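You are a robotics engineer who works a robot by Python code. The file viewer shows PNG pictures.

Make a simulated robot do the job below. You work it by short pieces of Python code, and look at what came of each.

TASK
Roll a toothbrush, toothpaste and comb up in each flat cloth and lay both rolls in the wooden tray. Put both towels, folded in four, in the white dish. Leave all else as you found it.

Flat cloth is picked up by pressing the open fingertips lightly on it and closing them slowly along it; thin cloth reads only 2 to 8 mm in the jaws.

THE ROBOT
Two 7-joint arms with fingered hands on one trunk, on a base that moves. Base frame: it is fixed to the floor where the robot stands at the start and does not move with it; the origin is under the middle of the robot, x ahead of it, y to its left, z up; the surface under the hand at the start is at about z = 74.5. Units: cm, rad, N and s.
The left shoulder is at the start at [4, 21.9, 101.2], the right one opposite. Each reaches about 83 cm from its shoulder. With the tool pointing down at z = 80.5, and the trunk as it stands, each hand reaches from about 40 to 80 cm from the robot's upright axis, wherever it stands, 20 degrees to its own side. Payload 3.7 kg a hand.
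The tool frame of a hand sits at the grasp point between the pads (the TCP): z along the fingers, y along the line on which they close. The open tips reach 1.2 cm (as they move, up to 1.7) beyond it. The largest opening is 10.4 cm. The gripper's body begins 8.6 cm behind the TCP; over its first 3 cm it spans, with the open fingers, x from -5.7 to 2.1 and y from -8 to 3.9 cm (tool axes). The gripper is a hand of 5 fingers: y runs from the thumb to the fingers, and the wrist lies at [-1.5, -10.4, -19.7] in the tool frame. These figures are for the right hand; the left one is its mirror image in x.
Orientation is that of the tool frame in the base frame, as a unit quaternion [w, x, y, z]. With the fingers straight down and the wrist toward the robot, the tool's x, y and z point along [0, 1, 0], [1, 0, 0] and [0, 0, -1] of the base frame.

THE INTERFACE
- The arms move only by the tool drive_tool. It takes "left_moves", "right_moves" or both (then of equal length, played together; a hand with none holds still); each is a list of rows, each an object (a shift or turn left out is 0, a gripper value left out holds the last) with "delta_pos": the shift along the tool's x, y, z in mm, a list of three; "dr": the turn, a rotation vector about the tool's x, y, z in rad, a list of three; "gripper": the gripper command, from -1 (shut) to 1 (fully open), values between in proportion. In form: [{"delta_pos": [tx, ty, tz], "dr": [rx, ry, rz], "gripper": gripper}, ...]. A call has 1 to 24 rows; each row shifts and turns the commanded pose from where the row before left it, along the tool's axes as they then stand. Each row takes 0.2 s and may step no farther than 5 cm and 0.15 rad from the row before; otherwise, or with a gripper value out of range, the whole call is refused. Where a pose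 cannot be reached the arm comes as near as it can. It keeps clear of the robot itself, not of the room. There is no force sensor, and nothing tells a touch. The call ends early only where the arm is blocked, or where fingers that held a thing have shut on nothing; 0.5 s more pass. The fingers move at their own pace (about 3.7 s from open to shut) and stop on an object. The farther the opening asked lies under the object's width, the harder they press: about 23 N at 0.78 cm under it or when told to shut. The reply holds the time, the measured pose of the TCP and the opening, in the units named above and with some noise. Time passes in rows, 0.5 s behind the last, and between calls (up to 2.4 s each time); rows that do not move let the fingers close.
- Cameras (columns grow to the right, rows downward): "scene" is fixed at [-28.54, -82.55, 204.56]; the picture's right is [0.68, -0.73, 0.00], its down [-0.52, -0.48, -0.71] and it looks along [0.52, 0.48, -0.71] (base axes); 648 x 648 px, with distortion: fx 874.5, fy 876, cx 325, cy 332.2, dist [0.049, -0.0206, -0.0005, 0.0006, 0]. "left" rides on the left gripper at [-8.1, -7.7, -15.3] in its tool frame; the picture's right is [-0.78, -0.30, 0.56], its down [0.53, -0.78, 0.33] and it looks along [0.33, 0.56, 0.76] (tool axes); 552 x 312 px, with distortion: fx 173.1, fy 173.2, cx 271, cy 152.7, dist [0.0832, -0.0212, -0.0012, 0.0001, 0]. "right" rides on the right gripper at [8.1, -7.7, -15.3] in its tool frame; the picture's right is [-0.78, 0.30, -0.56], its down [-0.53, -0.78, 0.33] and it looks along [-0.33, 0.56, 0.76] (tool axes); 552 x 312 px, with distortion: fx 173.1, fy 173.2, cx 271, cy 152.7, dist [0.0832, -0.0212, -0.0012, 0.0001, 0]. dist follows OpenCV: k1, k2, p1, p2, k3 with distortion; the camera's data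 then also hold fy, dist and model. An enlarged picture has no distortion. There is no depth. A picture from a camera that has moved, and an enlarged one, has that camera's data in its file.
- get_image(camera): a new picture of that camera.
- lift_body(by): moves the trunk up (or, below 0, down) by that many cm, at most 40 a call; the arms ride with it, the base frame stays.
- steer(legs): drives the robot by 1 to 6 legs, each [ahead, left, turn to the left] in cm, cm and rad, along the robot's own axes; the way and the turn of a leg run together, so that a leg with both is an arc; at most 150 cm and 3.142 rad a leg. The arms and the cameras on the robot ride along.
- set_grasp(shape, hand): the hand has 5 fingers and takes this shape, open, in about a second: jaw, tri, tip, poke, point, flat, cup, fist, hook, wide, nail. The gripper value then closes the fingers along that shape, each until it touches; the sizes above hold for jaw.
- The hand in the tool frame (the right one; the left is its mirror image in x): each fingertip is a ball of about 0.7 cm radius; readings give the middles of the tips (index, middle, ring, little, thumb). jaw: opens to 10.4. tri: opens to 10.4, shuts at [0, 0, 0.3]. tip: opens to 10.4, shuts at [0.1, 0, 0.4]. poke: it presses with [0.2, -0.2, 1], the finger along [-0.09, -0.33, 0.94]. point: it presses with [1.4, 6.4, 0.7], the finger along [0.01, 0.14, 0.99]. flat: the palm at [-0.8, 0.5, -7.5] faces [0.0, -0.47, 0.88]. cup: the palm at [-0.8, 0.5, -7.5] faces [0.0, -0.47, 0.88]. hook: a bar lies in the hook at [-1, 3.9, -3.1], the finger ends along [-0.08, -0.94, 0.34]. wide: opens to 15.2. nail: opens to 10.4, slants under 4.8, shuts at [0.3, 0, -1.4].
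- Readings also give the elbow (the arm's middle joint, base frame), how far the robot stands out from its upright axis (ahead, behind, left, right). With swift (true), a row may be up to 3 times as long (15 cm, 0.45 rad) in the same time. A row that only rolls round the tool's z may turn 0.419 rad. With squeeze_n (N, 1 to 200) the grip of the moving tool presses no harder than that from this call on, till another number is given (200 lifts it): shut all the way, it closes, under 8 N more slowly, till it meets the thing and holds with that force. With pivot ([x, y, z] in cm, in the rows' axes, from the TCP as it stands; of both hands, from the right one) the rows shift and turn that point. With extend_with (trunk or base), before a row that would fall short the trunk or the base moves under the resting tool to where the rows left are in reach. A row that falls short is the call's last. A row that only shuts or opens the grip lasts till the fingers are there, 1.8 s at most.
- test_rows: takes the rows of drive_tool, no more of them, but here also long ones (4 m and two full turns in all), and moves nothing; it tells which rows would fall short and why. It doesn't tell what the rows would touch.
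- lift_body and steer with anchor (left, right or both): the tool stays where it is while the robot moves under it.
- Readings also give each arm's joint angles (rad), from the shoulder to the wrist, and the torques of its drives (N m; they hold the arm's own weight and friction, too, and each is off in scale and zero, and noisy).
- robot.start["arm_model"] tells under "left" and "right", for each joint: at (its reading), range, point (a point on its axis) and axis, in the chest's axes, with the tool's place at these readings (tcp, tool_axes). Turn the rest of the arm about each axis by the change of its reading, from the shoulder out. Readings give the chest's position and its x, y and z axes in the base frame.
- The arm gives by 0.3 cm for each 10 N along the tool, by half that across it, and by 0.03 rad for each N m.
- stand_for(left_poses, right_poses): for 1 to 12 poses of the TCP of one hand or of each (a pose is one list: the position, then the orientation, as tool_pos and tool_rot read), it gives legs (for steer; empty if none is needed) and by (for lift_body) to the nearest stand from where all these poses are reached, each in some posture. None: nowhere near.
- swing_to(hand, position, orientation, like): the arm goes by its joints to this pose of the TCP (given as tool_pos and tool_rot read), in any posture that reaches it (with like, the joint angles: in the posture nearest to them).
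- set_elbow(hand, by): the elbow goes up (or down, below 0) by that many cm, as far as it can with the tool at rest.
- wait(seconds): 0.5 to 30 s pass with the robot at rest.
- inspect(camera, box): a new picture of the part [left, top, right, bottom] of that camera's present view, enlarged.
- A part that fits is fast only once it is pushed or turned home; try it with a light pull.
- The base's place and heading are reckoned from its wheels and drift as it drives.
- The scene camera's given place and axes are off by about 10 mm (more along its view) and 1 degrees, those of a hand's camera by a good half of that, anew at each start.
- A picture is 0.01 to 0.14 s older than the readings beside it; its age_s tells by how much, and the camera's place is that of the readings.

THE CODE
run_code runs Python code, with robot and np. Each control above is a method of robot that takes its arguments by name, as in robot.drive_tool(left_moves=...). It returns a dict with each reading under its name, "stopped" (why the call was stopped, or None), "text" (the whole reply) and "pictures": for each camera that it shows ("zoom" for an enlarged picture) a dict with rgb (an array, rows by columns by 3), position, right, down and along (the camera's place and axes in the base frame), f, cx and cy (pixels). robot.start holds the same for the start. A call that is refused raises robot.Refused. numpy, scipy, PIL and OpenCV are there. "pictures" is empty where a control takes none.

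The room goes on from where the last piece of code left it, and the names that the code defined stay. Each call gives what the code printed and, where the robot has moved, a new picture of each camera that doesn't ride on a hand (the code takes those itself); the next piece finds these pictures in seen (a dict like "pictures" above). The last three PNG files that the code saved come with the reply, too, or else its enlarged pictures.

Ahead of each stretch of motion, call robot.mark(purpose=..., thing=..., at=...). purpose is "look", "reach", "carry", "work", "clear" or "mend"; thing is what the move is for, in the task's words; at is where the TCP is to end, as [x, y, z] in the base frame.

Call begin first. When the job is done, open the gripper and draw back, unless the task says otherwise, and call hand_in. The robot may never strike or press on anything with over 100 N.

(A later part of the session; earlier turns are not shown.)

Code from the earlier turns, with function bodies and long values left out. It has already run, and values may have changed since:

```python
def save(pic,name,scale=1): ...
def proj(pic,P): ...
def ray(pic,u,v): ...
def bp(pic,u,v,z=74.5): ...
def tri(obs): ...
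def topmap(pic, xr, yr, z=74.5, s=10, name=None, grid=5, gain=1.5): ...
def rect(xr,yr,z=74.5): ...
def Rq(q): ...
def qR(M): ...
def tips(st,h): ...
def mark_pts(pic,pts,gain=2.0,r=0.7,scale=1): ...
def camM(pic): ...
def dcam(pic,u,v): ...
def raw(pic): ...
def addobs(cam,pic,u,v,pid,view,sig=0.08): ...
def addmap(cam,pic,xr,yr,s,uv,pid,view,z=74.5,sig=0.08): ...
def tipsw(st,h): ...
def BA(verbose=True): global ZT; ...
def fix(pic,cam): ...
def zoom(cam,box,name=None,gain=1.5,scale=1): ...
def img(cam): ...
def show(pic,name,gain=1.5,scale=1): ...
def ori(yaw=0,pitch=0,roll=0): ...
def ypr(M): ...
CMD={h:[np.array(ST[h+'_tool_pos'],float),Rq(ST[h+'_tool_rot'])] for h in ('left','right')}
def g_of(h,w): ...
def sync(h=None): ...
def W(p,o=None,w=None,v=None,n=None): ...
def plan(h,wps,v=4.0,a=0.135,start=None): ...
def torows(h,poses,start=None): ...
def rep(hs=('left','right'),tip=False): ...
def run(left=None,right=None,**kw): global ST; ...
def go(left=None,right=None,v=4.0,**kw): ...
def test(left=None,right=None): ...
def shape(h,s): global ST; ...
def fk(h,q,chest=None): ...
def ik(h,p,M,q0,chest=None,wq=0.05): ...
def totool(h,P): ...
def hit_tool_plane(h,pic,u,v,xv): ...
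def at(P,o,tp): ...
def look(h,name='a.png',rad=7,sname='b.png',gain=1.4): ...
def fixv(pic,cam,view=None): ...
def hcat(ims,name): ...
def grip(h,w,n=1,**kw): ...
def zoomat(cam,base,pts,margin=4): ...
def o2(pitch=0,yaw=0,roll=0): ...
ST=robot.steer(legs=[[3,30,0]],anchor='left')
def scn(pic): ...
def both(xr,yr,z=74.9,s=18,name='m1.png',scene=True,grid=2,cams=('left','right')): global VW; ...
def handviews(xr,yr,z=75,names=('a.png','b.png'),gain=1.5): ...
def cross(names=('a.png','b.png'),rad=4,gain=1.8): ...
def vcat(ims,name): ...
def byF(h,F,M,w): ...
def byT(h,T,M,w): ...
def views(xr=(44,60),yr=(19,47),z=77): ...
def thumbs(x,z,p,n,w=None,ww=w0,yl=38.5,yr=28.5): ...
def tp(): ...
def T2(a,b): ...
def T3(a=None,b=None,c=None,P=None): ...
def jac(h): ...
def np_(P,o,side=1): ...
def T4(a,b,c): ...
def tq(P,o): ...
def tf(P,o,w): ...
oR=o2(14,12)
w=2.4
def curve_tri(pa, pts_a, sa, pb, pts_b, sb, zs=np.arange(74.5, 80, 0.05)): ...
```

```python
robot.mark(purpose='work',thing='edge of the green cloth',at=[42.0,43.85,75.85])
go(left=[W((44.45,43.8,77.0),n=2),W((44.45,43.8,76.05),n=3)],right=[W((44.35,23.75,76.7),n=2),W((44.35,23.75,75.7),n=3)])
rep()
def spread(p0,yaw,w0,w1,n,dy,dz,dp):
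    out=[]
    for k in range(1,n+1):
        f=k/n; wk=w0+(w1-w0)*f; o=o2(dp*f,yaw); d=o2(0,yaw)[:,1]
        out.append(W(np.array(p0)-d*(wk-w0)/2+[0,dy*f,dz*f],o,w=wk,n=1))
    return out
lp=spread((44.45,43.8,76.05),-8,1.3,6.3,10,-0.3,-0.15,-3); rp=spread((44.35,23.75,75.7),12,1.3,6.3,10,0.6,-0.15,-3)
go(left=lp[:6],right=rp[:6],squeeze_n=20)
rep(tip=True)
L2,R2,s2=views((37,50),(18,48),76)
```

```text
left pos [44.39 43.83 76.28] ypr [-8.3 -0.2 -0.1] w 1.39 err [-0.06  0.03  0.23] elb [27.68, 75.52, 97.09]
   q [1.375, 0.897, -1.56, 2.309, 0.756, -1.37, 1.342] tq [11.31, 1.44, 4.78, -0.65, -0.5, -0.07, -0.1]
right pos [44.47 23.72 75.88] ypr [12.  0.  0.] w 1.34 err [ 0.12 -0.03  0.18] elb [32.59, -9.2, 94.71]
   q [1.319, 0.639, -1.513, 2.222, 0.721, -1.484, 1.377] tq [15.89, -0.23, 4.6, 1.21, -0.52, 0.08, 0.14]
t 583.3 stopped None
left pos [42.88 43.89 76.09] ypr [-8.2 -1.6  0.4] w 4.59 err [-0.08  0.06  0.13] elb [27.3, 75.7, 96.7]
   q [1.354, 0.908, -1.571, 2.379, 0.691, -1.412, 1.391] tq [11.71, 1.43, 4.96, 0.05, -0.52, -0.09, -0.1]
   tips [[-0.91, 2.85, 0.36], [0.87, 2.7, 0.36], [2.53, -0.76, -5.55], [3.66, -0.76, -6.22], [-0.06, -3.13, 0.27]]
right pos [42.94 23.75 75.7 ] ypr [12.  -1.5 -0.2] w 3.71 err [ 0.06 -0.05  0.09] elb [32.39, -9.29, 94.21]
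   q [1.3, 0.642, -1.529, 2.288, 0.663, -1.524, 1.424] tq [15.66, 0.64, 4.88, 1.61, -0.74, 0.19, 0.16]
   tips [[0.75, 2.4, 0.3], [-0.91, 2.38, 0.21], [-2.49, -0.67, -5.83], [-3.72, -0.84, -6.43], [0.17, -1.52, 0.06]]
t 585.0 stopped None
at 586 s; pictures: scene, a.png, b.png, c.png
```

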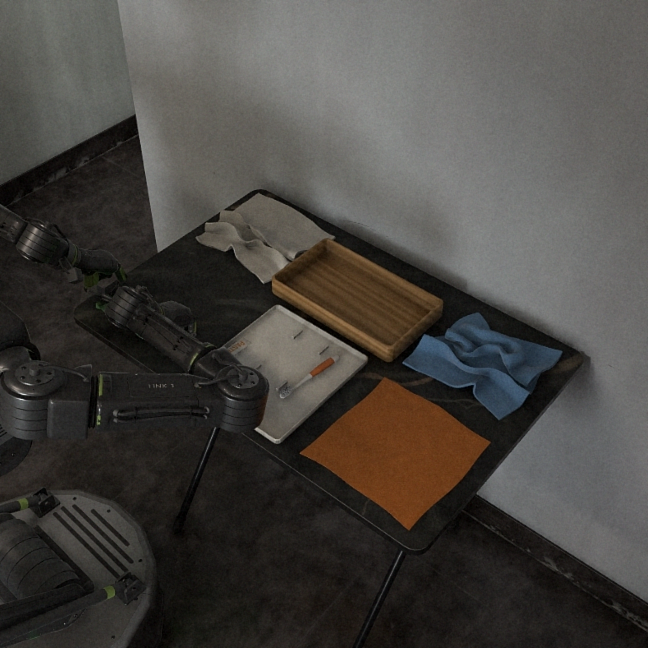

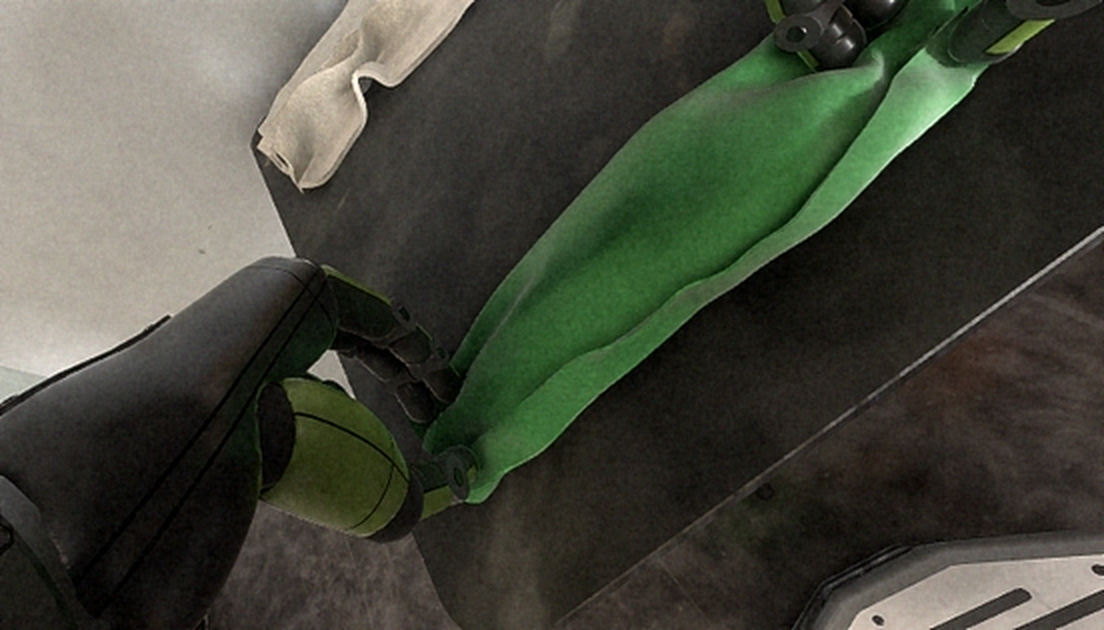

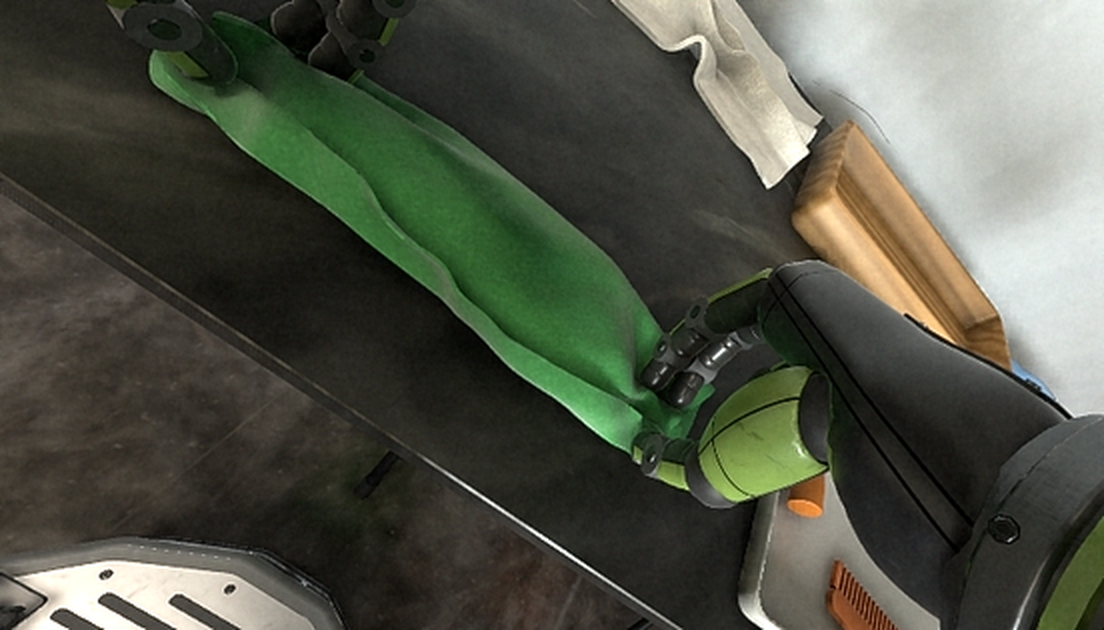

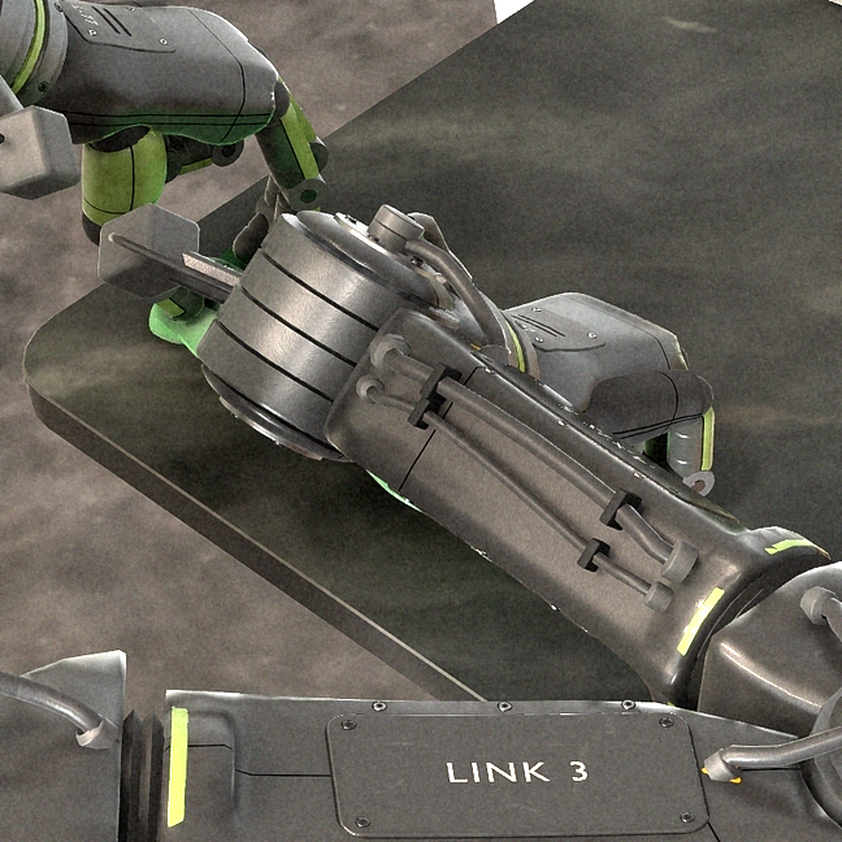

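```python
both((36,51),(18,48),z=76.5,s=24,name='m1.png',scene=False)
print(tips(ST,'left').round(2)); print(tips(ST,'right').round(2))
```

```text
[[45.58 42.58 75.8 ]
 [45.69 44.37 75.81]
 [42.33 46.48 81.64]
 [42.47 47.6  82.31]
 [39.78 44.28 75.73]]
[[45.14 24.98 75.46]
 [45.46 23.36 75.56]
 [42.65 21.17 81.52]
 [42.72 19.93 82.12]
 [41.42 23.6  75.6 ]]
at 586 s; pictures: m1.png
```

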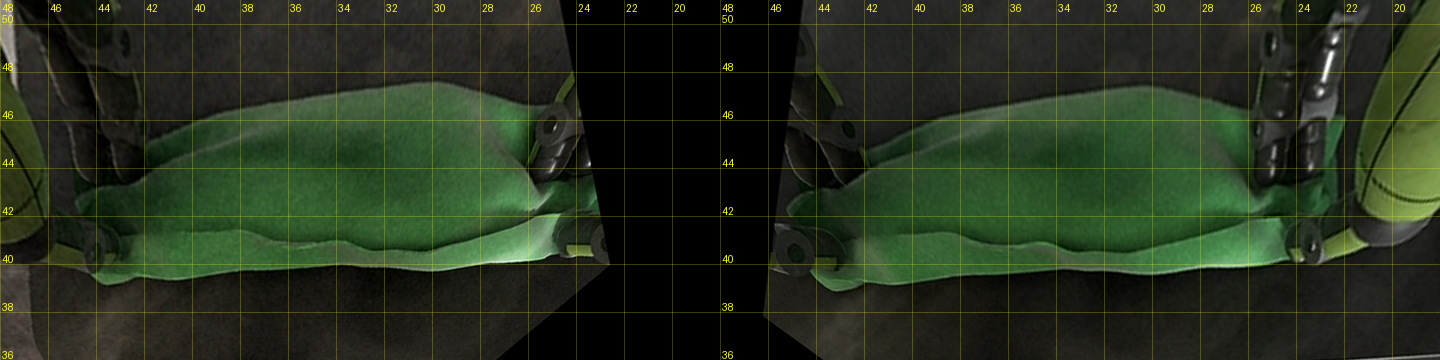

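```python
robot.mark(purpose='clear',thing='green roll',at=[42.9,43.9,79.5])
pl=CMD['left'][0]; pr=CMD['right'][0]
go(left=[W(pl+[0,0,0.5],n=2),W(pl+[0,0.2,3.6],n=3)],right=[W(pr+[0,0,0.5],n=2),W(pr+[0,-0.2,3.6],n=3)])
rep(tip=True)
L2,R2,s2=views((36,50),(18,48),76)
both((36,51),(18,48),z=76.2,s=24,name='c.png',scene=False)
```

```text
left pos [42.89 44.1  79.68] ypr [-8.2 -1.9  0.1] w 4.22 err [-0.07  0.07  0.12] elb [27.27, 76.02, 98.9]
   q [1.452, 0.923, -1.531, 2.405, 0.817, -1.438, 1.374] tq [12.08, 0.96, 5.46, -0.45, -0.91, 0.19, 0.0]
   tips [[-0.9, 2.86, 0.41], [0.81, 2.78, 0.38], [2.53, -0.76, -5.55], [3.61, -0.77, -6.23], [0.0, -3.02, 0.26]]
right pos [42.91 23.56 79.19] ypr [12.  -1.4 -0.2] w 4.29 err [ 0.03 -0.04 -0.02] elb [32.8, -9.39, 96.09]
   q [1.368, 0.644, -1.459, 2.311, 0.778, -1.573, 1.407] tq [17.2, 0.59, 5.51, 1.15, -0.88, 0.18, 0.17]
   tips [[0.9, 2.9, 0.43], [-0.91, 2.76, 0.29], [-2.53, -0.68, -5.64], [-3.68, -0.76, -6.2], [0.01, -2.95, 0.2]]
t 587.6 stopped None
at 588 s; pictures: scene, a.png, b.png, c.png
```

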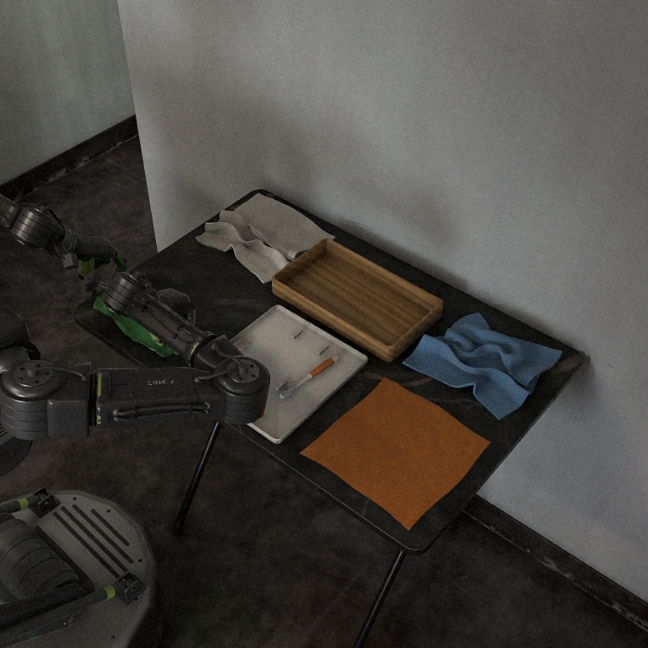

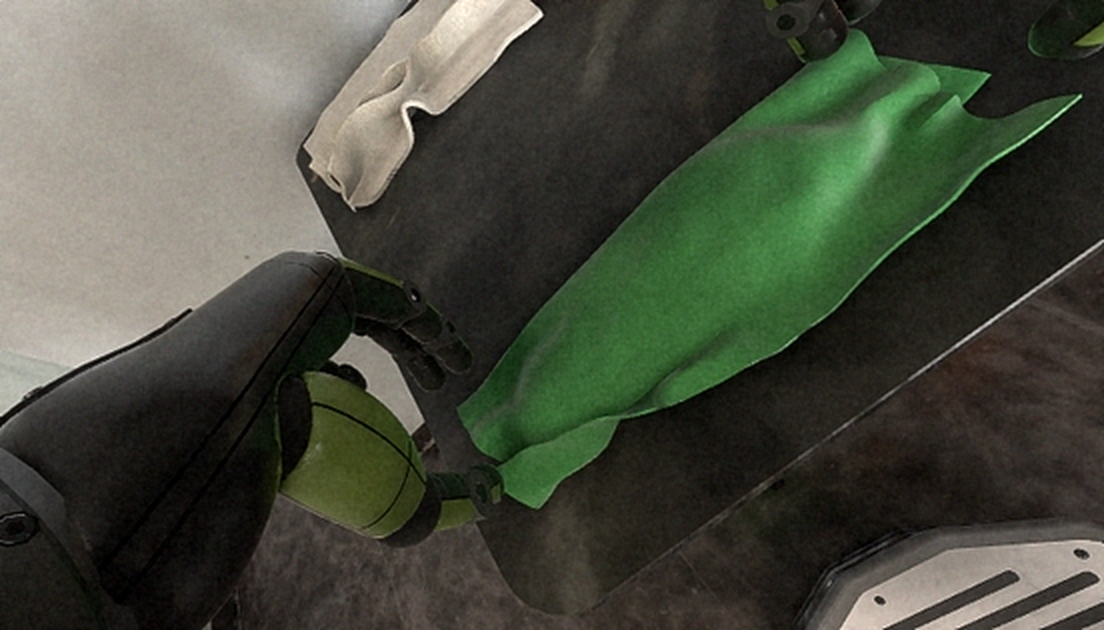

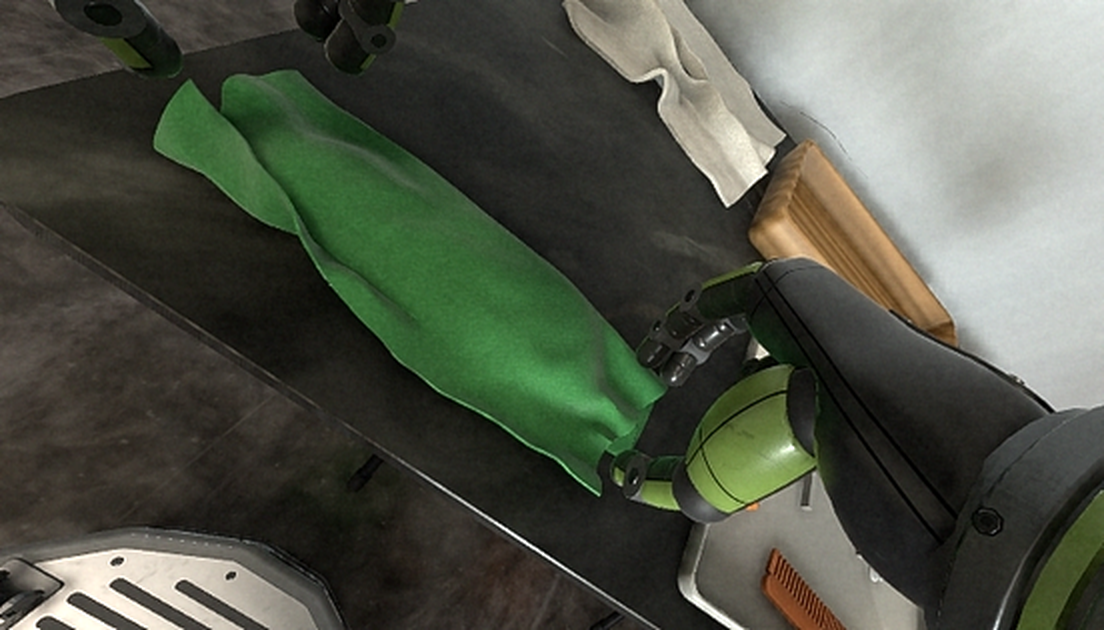

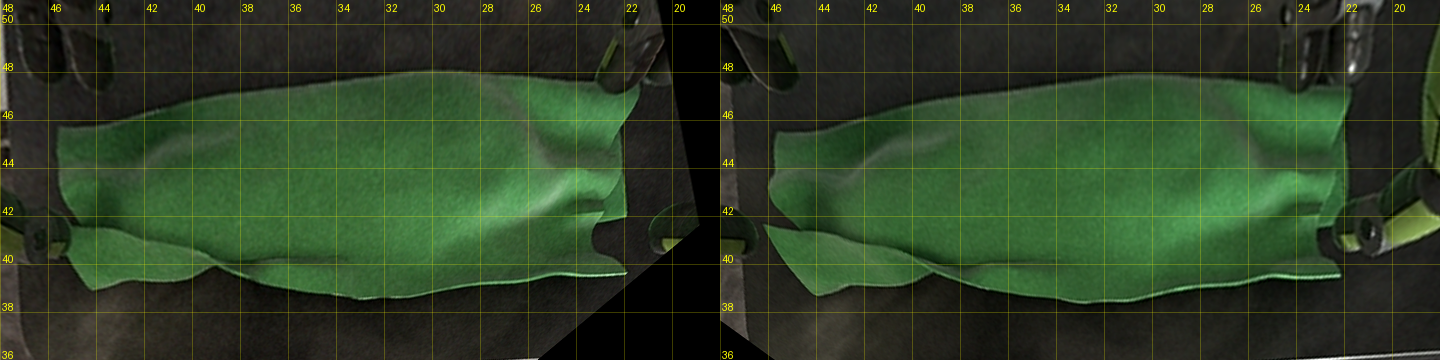

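```python
robot.mark(purpose='reach',thing='green roll',at=[43.4,44.0,75.85])
oL=o2(0,-8); oR=o2(0,7)
go(left=[W((45.1,43.9,78.6),oL,n=2),W((45.1,43.9,77.2),n=2),W((43.2,44.0,76.8),w=6.8,n=5),W((43.3,44.0,76.0),n=2)],
   right=[W((44.0,23.5,79.2),oR,w=7.0,n=2),W((44.7,23.5,78.6),n=2),W((44.8,23.5,76.6),n=5),W((44.8,23.5,75.65),n=2)])
rep(tip=True)
L2,R2,s2=views((36,51),(18,48),76)
both((36,51),(18,48),z=75.6,s=24,name='c.png',scene=False)
```

```text
left pos [43.18 44.05 76.08] ypr [-8.2 -0.2  0.3] w 6.6 err [-0.12  0.05  0.08] elb [27.4, 75.68, 96.9]
   q [1.368, 0.908, -1.567, 2.356, 0.735, -1.4, 1.37] tq [12.27, 0.91, 5.79, 0.29, -0.76, 0.08, -0.06]
   tips [[-0.88, 4.13, 0.4], [0.83, 4.1, 0.41], [2.53, -0.76, -5.55], [3.61, -0.77, -6.23], [0.04, -4.15, 0.33]]
right pos [44.85 23.51 75.63] ypr [6.9 0.2 0. ] w 6.75 err [ 0.05  0.01 -0.02] elb [32.99, -8.6, 94.41]
   q [1.314, 0.614, -1.511, 2.208, 0.71, -1.546, 1.452] tq [17.09, -0.04, 5.48, 1.78, -0.89, -0.04, 0.21]
   tips [[0.89, 4.19, 0.38], [-0.94, 4.2, 0.33], [-2.53, -0.68, -5.64], [-3.68, -0.76, -6.2], [-0.01, -4.23, 0.27]]
t 590.4 stopped None
at 590 s; pictures: scene, a.png, b.png, c.png
```

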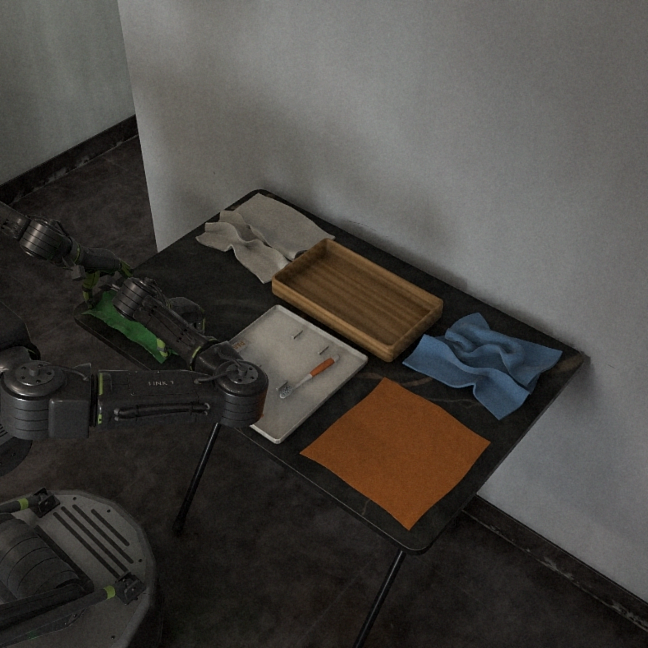

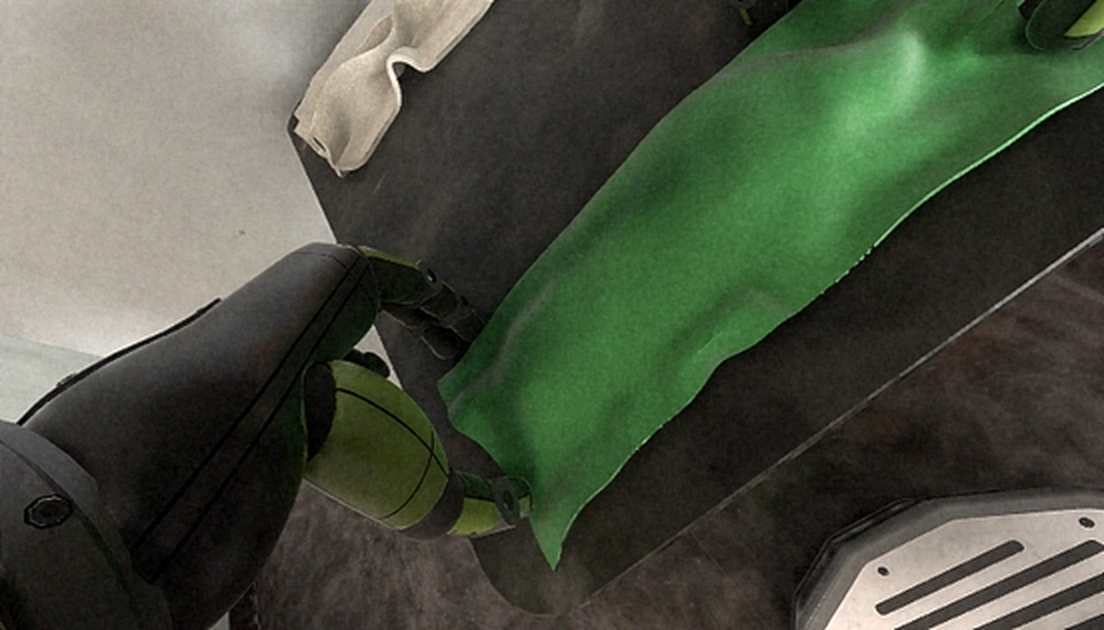

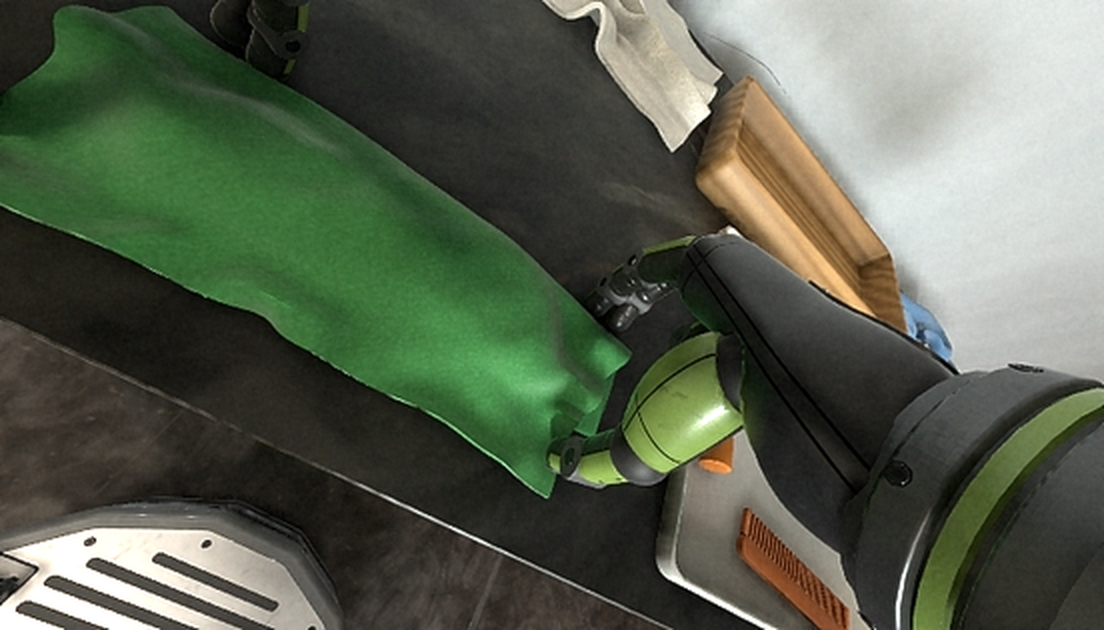

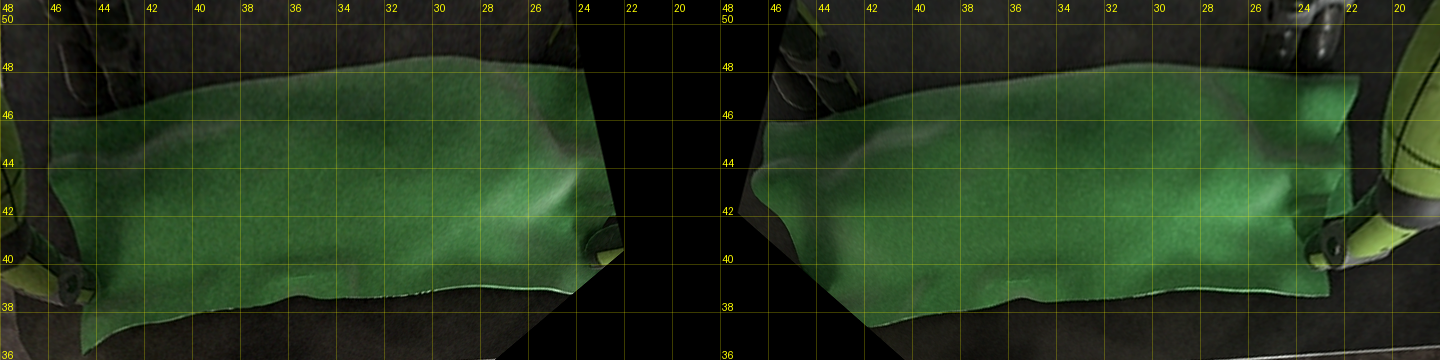

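```python
robot.mark(purpose='reach',thing='green roll',at=[43.5,43.8,75.9])
go(left=[W((43.3,43.9,75.9),w=5,n=3),W((43.5,43.75,75.9),w=3,n=4),W(None,w=1.3,n=4),W(None,w=0,n=4)],
   right=[W((44.8,23.55,75.52),w=5,n=3),W((44.6,23.65,75.52),w=3,n=4),W(None,w=1.3,n=4),W(None,w=0,n=4)],squeeze_n=11)
rep(tip=True)
L2,R2,s2=views((36,51),(18,48),76)
```

```text
left pos [43.37 43.8  76.02] ypr [-8.1 -0.2  0.3] w 1.16 err [-0.13  0.05  0.12] elb [27.61, 75.39, 96.8]
   q [1.367, 0.895, -1.566, 2.346, 0.733, -1.401, 1.37] tq [11.74, 1.13, 5.12, 0.03, -0.57, -0.07, -0.1]
   tips [[-0.74, 1.0, 0.28], [0.92, 0.99, 0.3], [2.61, -0.4, -6.51], [3.71, -0.6, -6.97], [-0.1, -0.63, 0.07]]
right pos [44.69 23.66 75.55] ypr [6.9 0.2 0. ] w 1.13 err [0.09 0.01 0.03] elb [33.0, -8.4, 94.3]
   q [1.311, 0.611, -1.513, 2.21, 0.707, -1.55, 1.457] tq [17.23, 0.11, 5.38, 1.56, -0.64, -0.03, 0.14]
   tips [[0.81, 1.12, 0.34], [-0.92, 1.18, 0.28], [-2.5, -0.52, -6.47], [-3.64, -0.44, -6.95], [0.12, -0.68, 0.14]]
t 594.2 stopped None
at 594 s; pictures: scene, a.png, b.png, c.png
```

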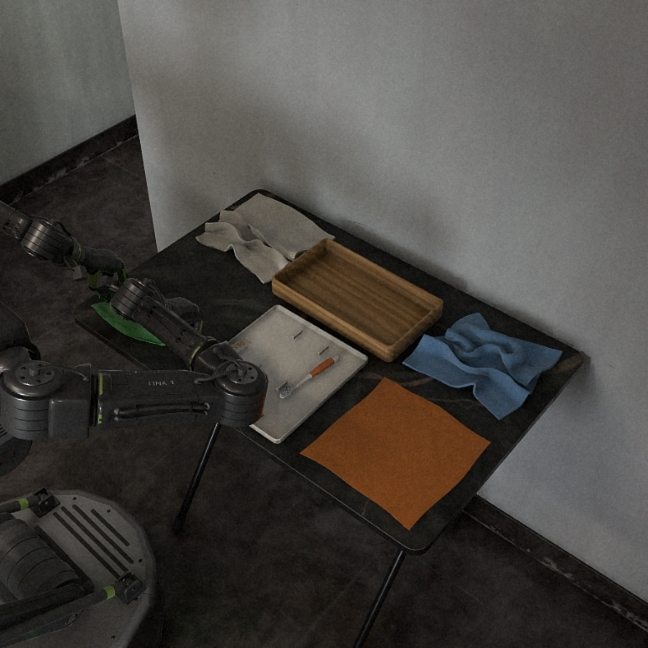

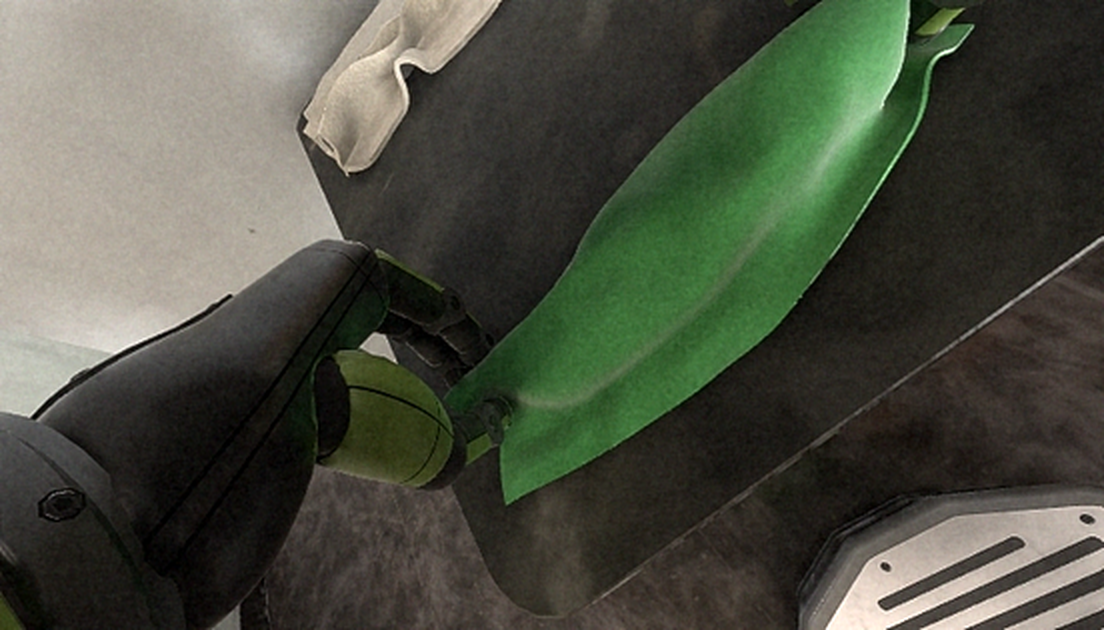

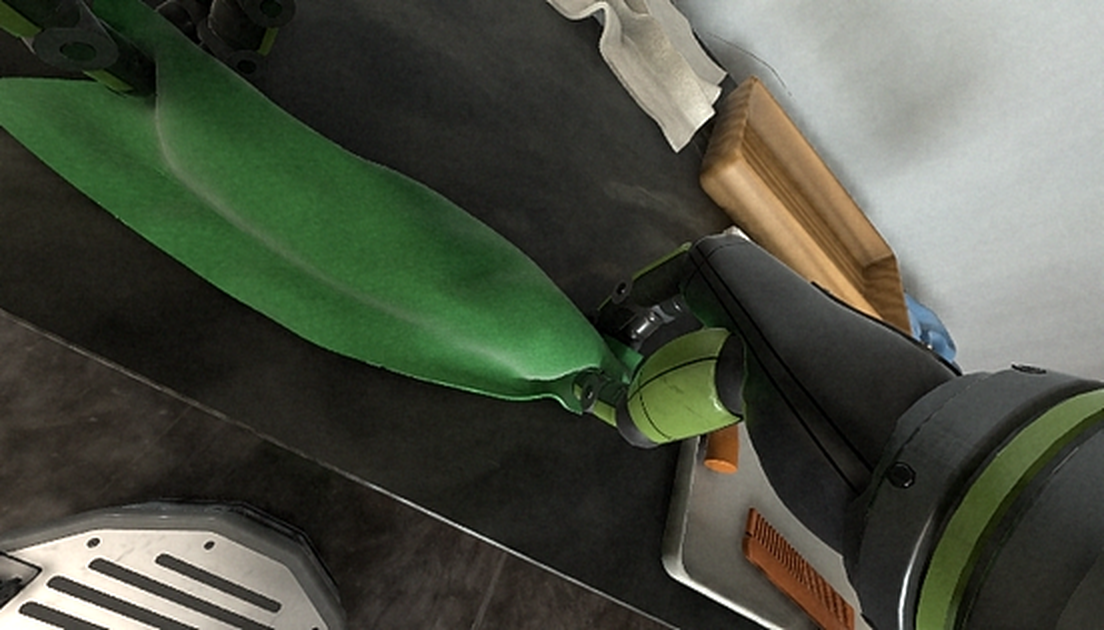

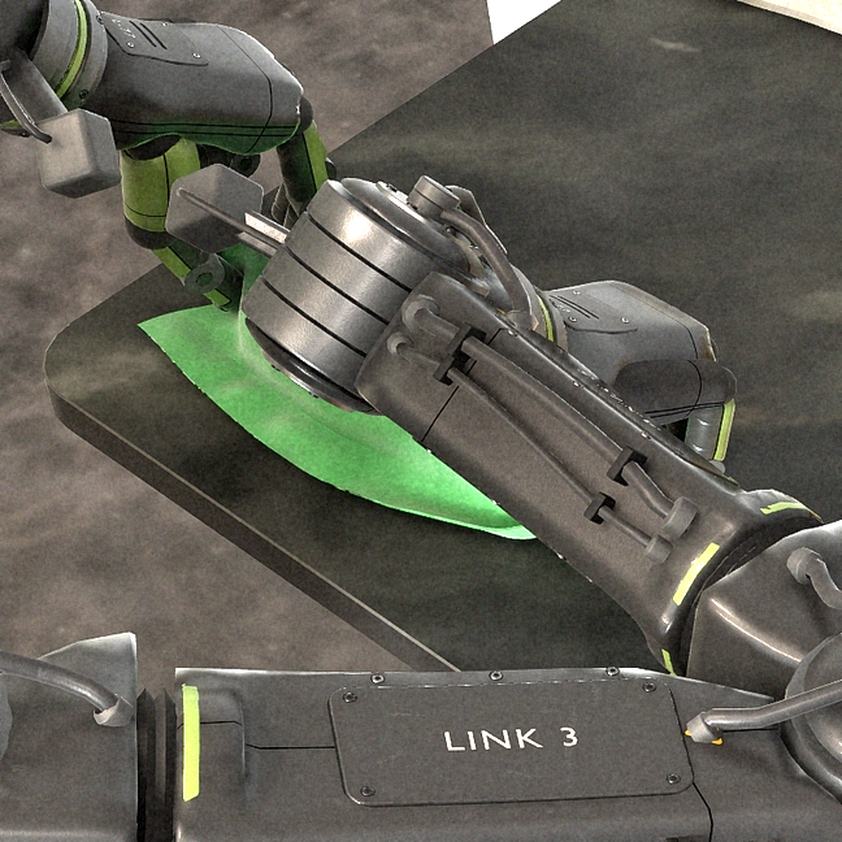

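```python
robot.mark(purpose='carry',thing='green roll',at=[45.0,43.75,81.0])
go(left=[W((43.6,43.75,76.8),n=2),W((45.0,43.75,81.0),n=6)],right=[W((44.6,23.65,76.4),n=2),W((45.0,23.65,80.65),n=6)])
rep(tip=True)
L2,R2,s2=views((38,52),(18,48),78)
```

```text
left pos [44.92 43.84 81.07] ypr [-8.2 -0.2  0.4] w 0.69 err [-0.08  0.09  0.07] elb [28.21, 75.29, 99.61]
   q [1.487, 0.887, -1.492, 2.313, 0.915, -1.438, 1.304] tq [12.94, -0.03, 6.33, -0.5, -0.83, 0.1, -0.05]
   tips [[-0.85, 0.99, 0.37], [0.91, 0.94, 0.42], [2.61, -0.4, -6.51], [3.71, -0.6, -6.97], [-0.08, -0.66, 0.19]]
right pos [45.05 23.66 80.62] ypr [6.9 0.2 0. ] w 0.93 err [ 0.05  0.01 -0.03] elb [33.71, -8.2, 96.76]
   q [1.398, 0.6, -1.415, 2.218, 0.85, -1.621, 1.421] tq [18.46, -0.77, 5.83, 0.73, -0.79, -0.01, 0.18]
   tips [[0.84, 1.08, 0.43], [-0.92, 1.18, 0.28], [-2.5, -0.52, -6.47], [-3.64, -0.44, -6.95], [0.12, -0.68, 0.14]]
t 596.2 stopped None
at 597 s; pictures: scene, a.png, b.png, c.png
```

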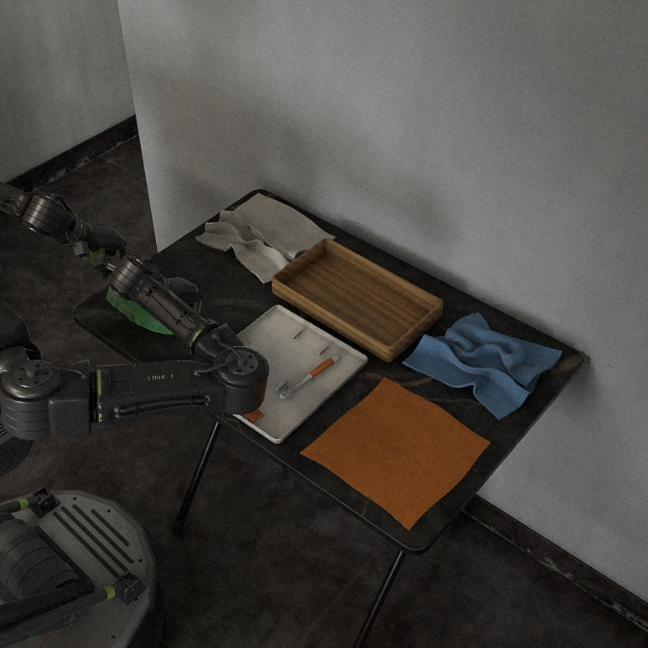

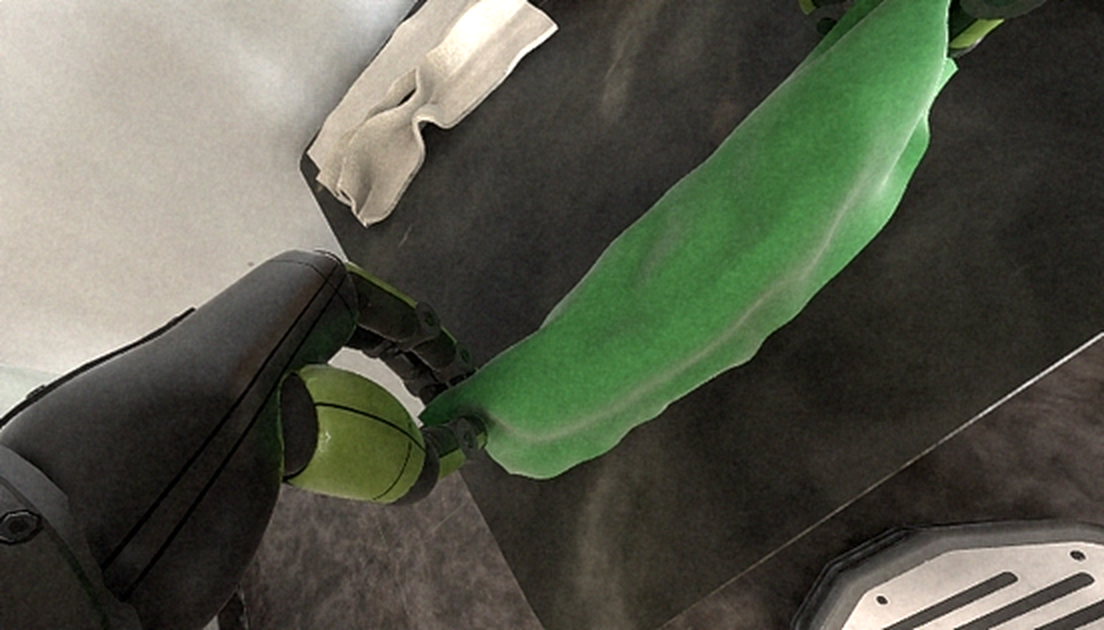

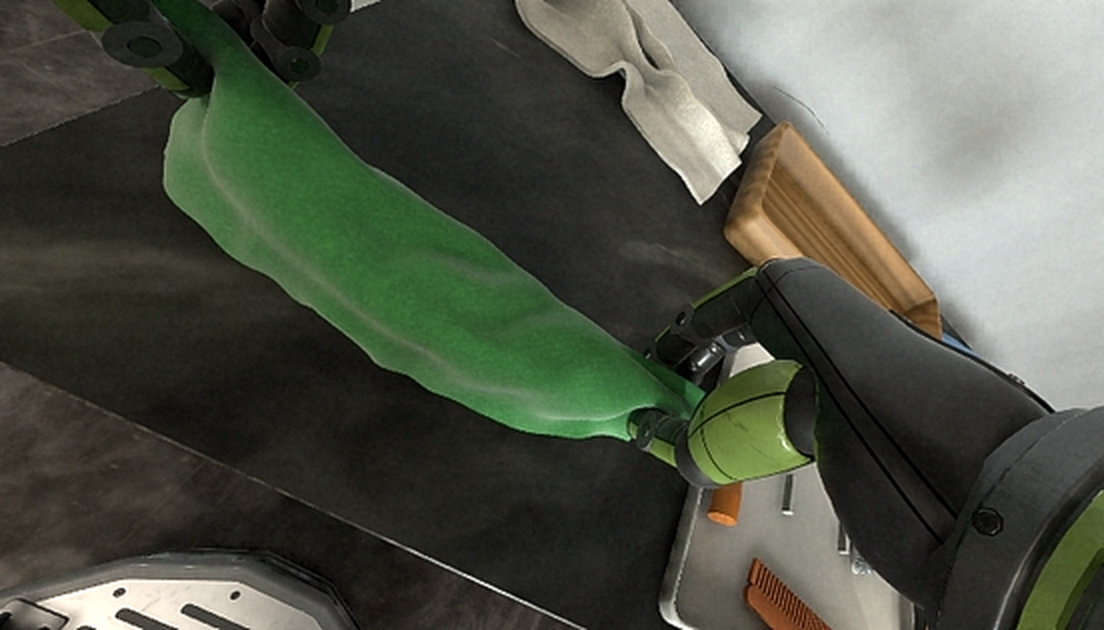

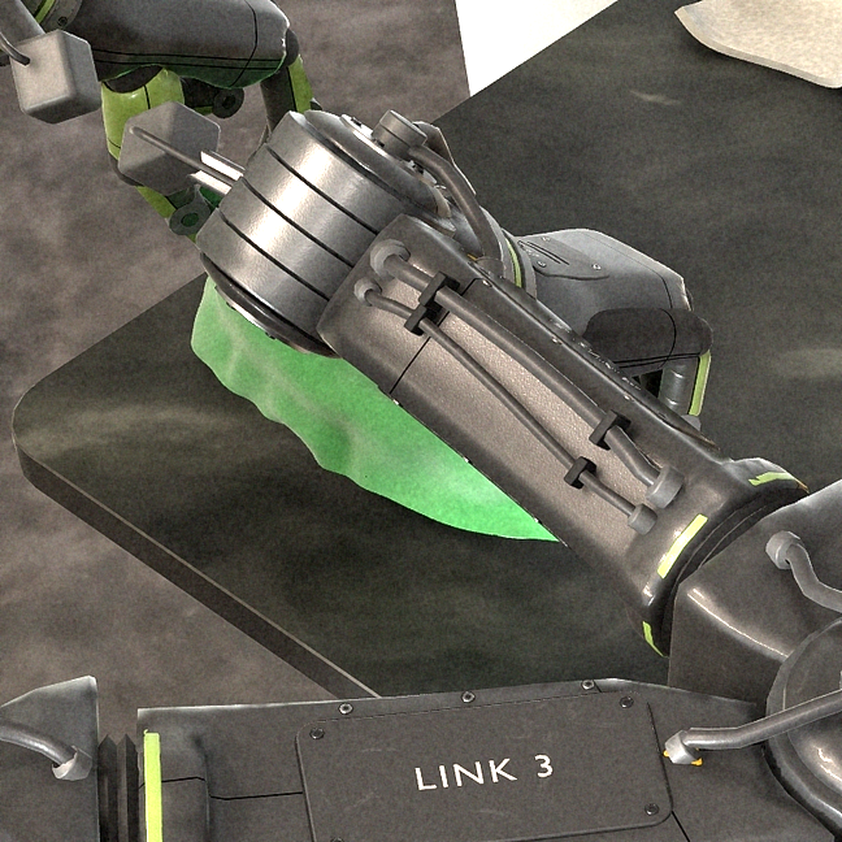

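```python
S=scn(zoomat('scene',scn(img('scene')),rect((66,92),(-14,25),77)))
hcat([topmap(S,(64,94),(-16,27),z=79,s=16,grid=2),topmap(S,(64,94),(-16,27),z=75.6,s=16,grid=2)],'m1.png')
show(S,'c.png',2,1.3)
for bx in (5,7):
  for pt in (-15,-25):
    dx=2.63-bx
    print(bx,pt)
    test([W((85+dx,40,83),o2(pt,-8)),W((82+dx,40,77),o2(pt,-8))],[W((85+dx,19.9,83),o2(pt,7)),W((82+dx,19.9,77),o2(pt,7))])
print(ST['stands out'],ST['trunk travel left (down, up)'])
```

```text
5 -15
left hand would fall short: row 1 (row 1: the arm is stretched; short by 0.5 cm and 0.0 rad; another posture of the arm reaches the last pose; with extend_with the robot looks for a place from which the rows are in reach)
right hand would fall short: row 1 (row 1: the arm is stretched; short by 0.5 cm and 0.0 rad; another posture of the arm reaches the last pose; with extend_with the robot looks for a place from which the rows are in reach)
left fingertips at the last pose, as now bent (base frame): [[80.4, 38.9, 77.0], [80.7, 40.7, 77.0], [77.8, 42.6, 83.4], [77.6, 43.7, 83.9], [78.9, 39.9, 76.7]]
right fingertips at the last pose, as now bent (base frame): [[80.7, 20.8, 76.8], [80.9, 19.1, 77.0], [77.8, 17.3, 83.2], [77.8, 16.1, 83.7], [79.0, 19.9, 76.7]]
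5 -25
every row is in reach
left fingertips at the last pose, as now bent (base frame): [[80.5, 38.9, 77.1], [80.7, 40.7, 77.2], [76.7, 42.6, 83.0], [76.5, 43.7, 83.4], [79.0, 39.9, 76.6]]
right fingertips at the last pose, as now bent (base frame): [[80.7, 20.8, 77.0], [80.9, 19.1, 77.2], [76.7, 17.3, 82.8], [76.7, 16.1, 83.3], [79.1, 19.9, 76.6]]
7 -15
every row is in reach
left fingertips at the last pose, as now bent (base frame): [[78.4, 38.9, 76.9], [78.7, 40.7, 77.0], [75.8, 42.6, 83.4], [75.6, 43.7, 83.9], [76.9, 40.0, 76.7]]
right fingertips at the last pose, as now bent (base frame): [[78.7, 20.8, 76.8], [78.9, 19.1, 77.0], [75.8, 17.3, 83.2], [75.8, 16.2, 83.7], [77.0, 19.9, 76.7]]
7 -25
every row is in reach
left fingertips at the last pose, as now bent (base frame): [[78.5, 38.9, 77.1], [78.7, 40.7, 77.2], [74.7, 42.6, 83.0], [74.5, 43.7, 83.4], [77.0, 40.0, 76.6]]
right fingertips at the last pose, as now bent (base frame): [[78.7, 20.8, 77.0], [78.9, 19.1, 77.2], [74.7, 17.4, 82.8], [74.7, 16.2, 83.3], [77.1, 19.9, 76.6]]
[48.0, 42.0, 52.0, 45.0] [-24.9, 22.2]
at 597 s; pictures: scene, m1.png, c.png
```

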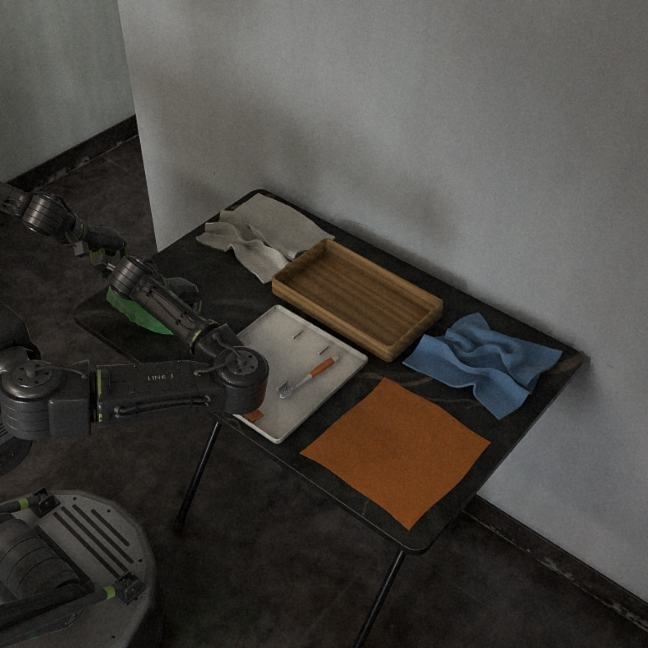

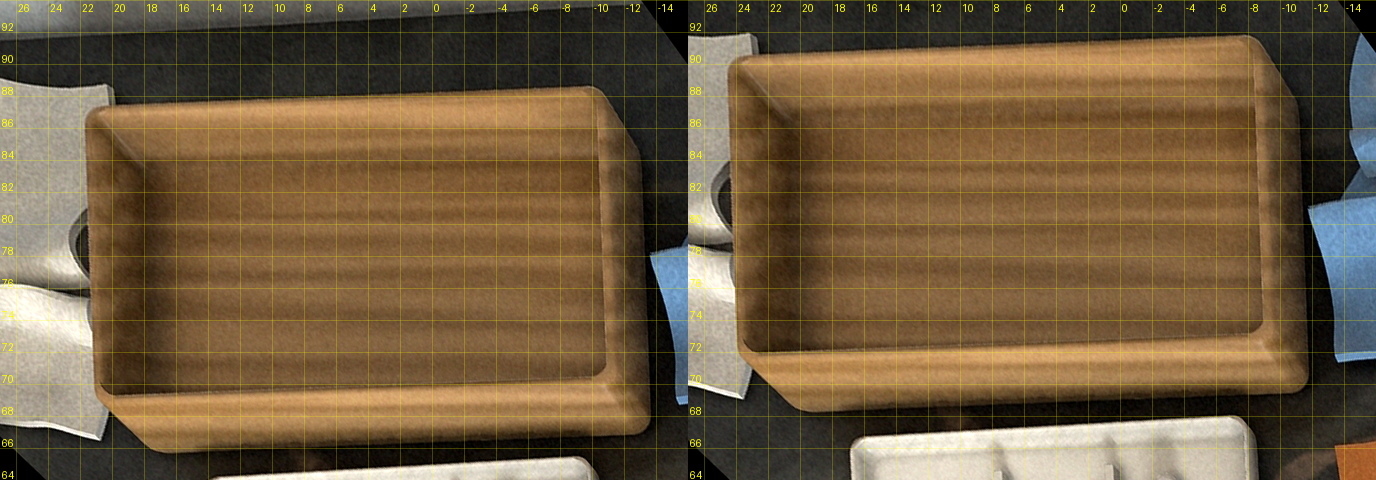

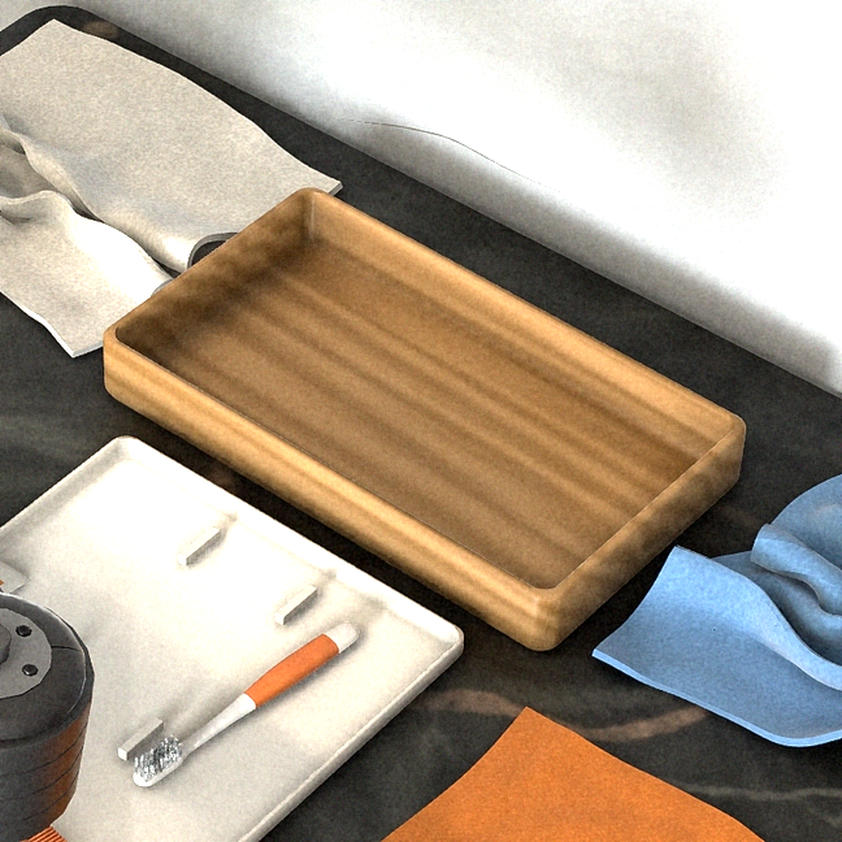

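```python
robot.mark(purpose='carry',thing='green roll',at=[82.5,15.4,77.2])
go(left=[W((48.5,43.0,85.5),o2(-3,-8),n=4),W((58.0,40.1,89.0),o2(-10,-8),n=6)],right=[W((48.5,22.9,85.15),o2(-3,7),n=4),W((58.0,20.0,88.65),o2(-10,7),n=6)])
rep()
ST=robot.steer(legs=[[3.4,-24.6,0]]); sync(); print(ST['robot x, y, heading'],ST['stopped']); rep()
L2,R2,s2=views((55,90),(-12,23),79)
```

```text
left pos [57.84 40.08 89.09] ypr [ -8.3 -10.1   1.4] w 0.68 err [-0.16 -0.02  0.09] elb [32.89, 69.79, 102.5]
   q [1.606, 0.66, -1.431, 1.895, 0.904, -1.353, 1.121] tq [15.94, 0.52, 7.05, -0.99, -1.02, 0.37, -0.01]
right pos [58.04 19.92 88.64] ypr [ 7.3 -9.9 -1. ] w 0.87 err [ 0.04 -0.08 -0.01] elb [33.3, -9.51, 100.69]
   q [1.532, 0.648, -1.351, 1.888, 0.864, -1.4, 1.103] tq [20.0, 0.09, 6.61, 0.56, -0.99, 0.47, 0.22]
t 599.3 stopped None
[6.68, 5.6, 0.003] None
left pos [61.55 15.53 89.05] ypr [ -8.4 -10.2   1.5] w 0.68 err [0. 0. 0.] elb [36.59, 45.3, 102.39]
   q [1.606, 0.661, -1.431, 1.897, 0.902, -1.351, 1.119] tq [16.52, 0.03, 7.01, -1.47, -0.94, 0.31, -0.08]
right pos [61.75 -4.62 88.61] ypr [ 7.3 -9.9 -1. ] w 0.87 err [0. 0. 0.] elb [37.0, -34.0, 100.69]
   q [1.531, 0.648, -1.351, 1.89, 0.862, -1.4, 1.103] tq [20.78, -0.59, 6.63, 0.12, -0.89, 0.58, 0.17]
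t 616.5 stopped None
at 616 s; pictures: scene, a.png, b.png, c.png
```

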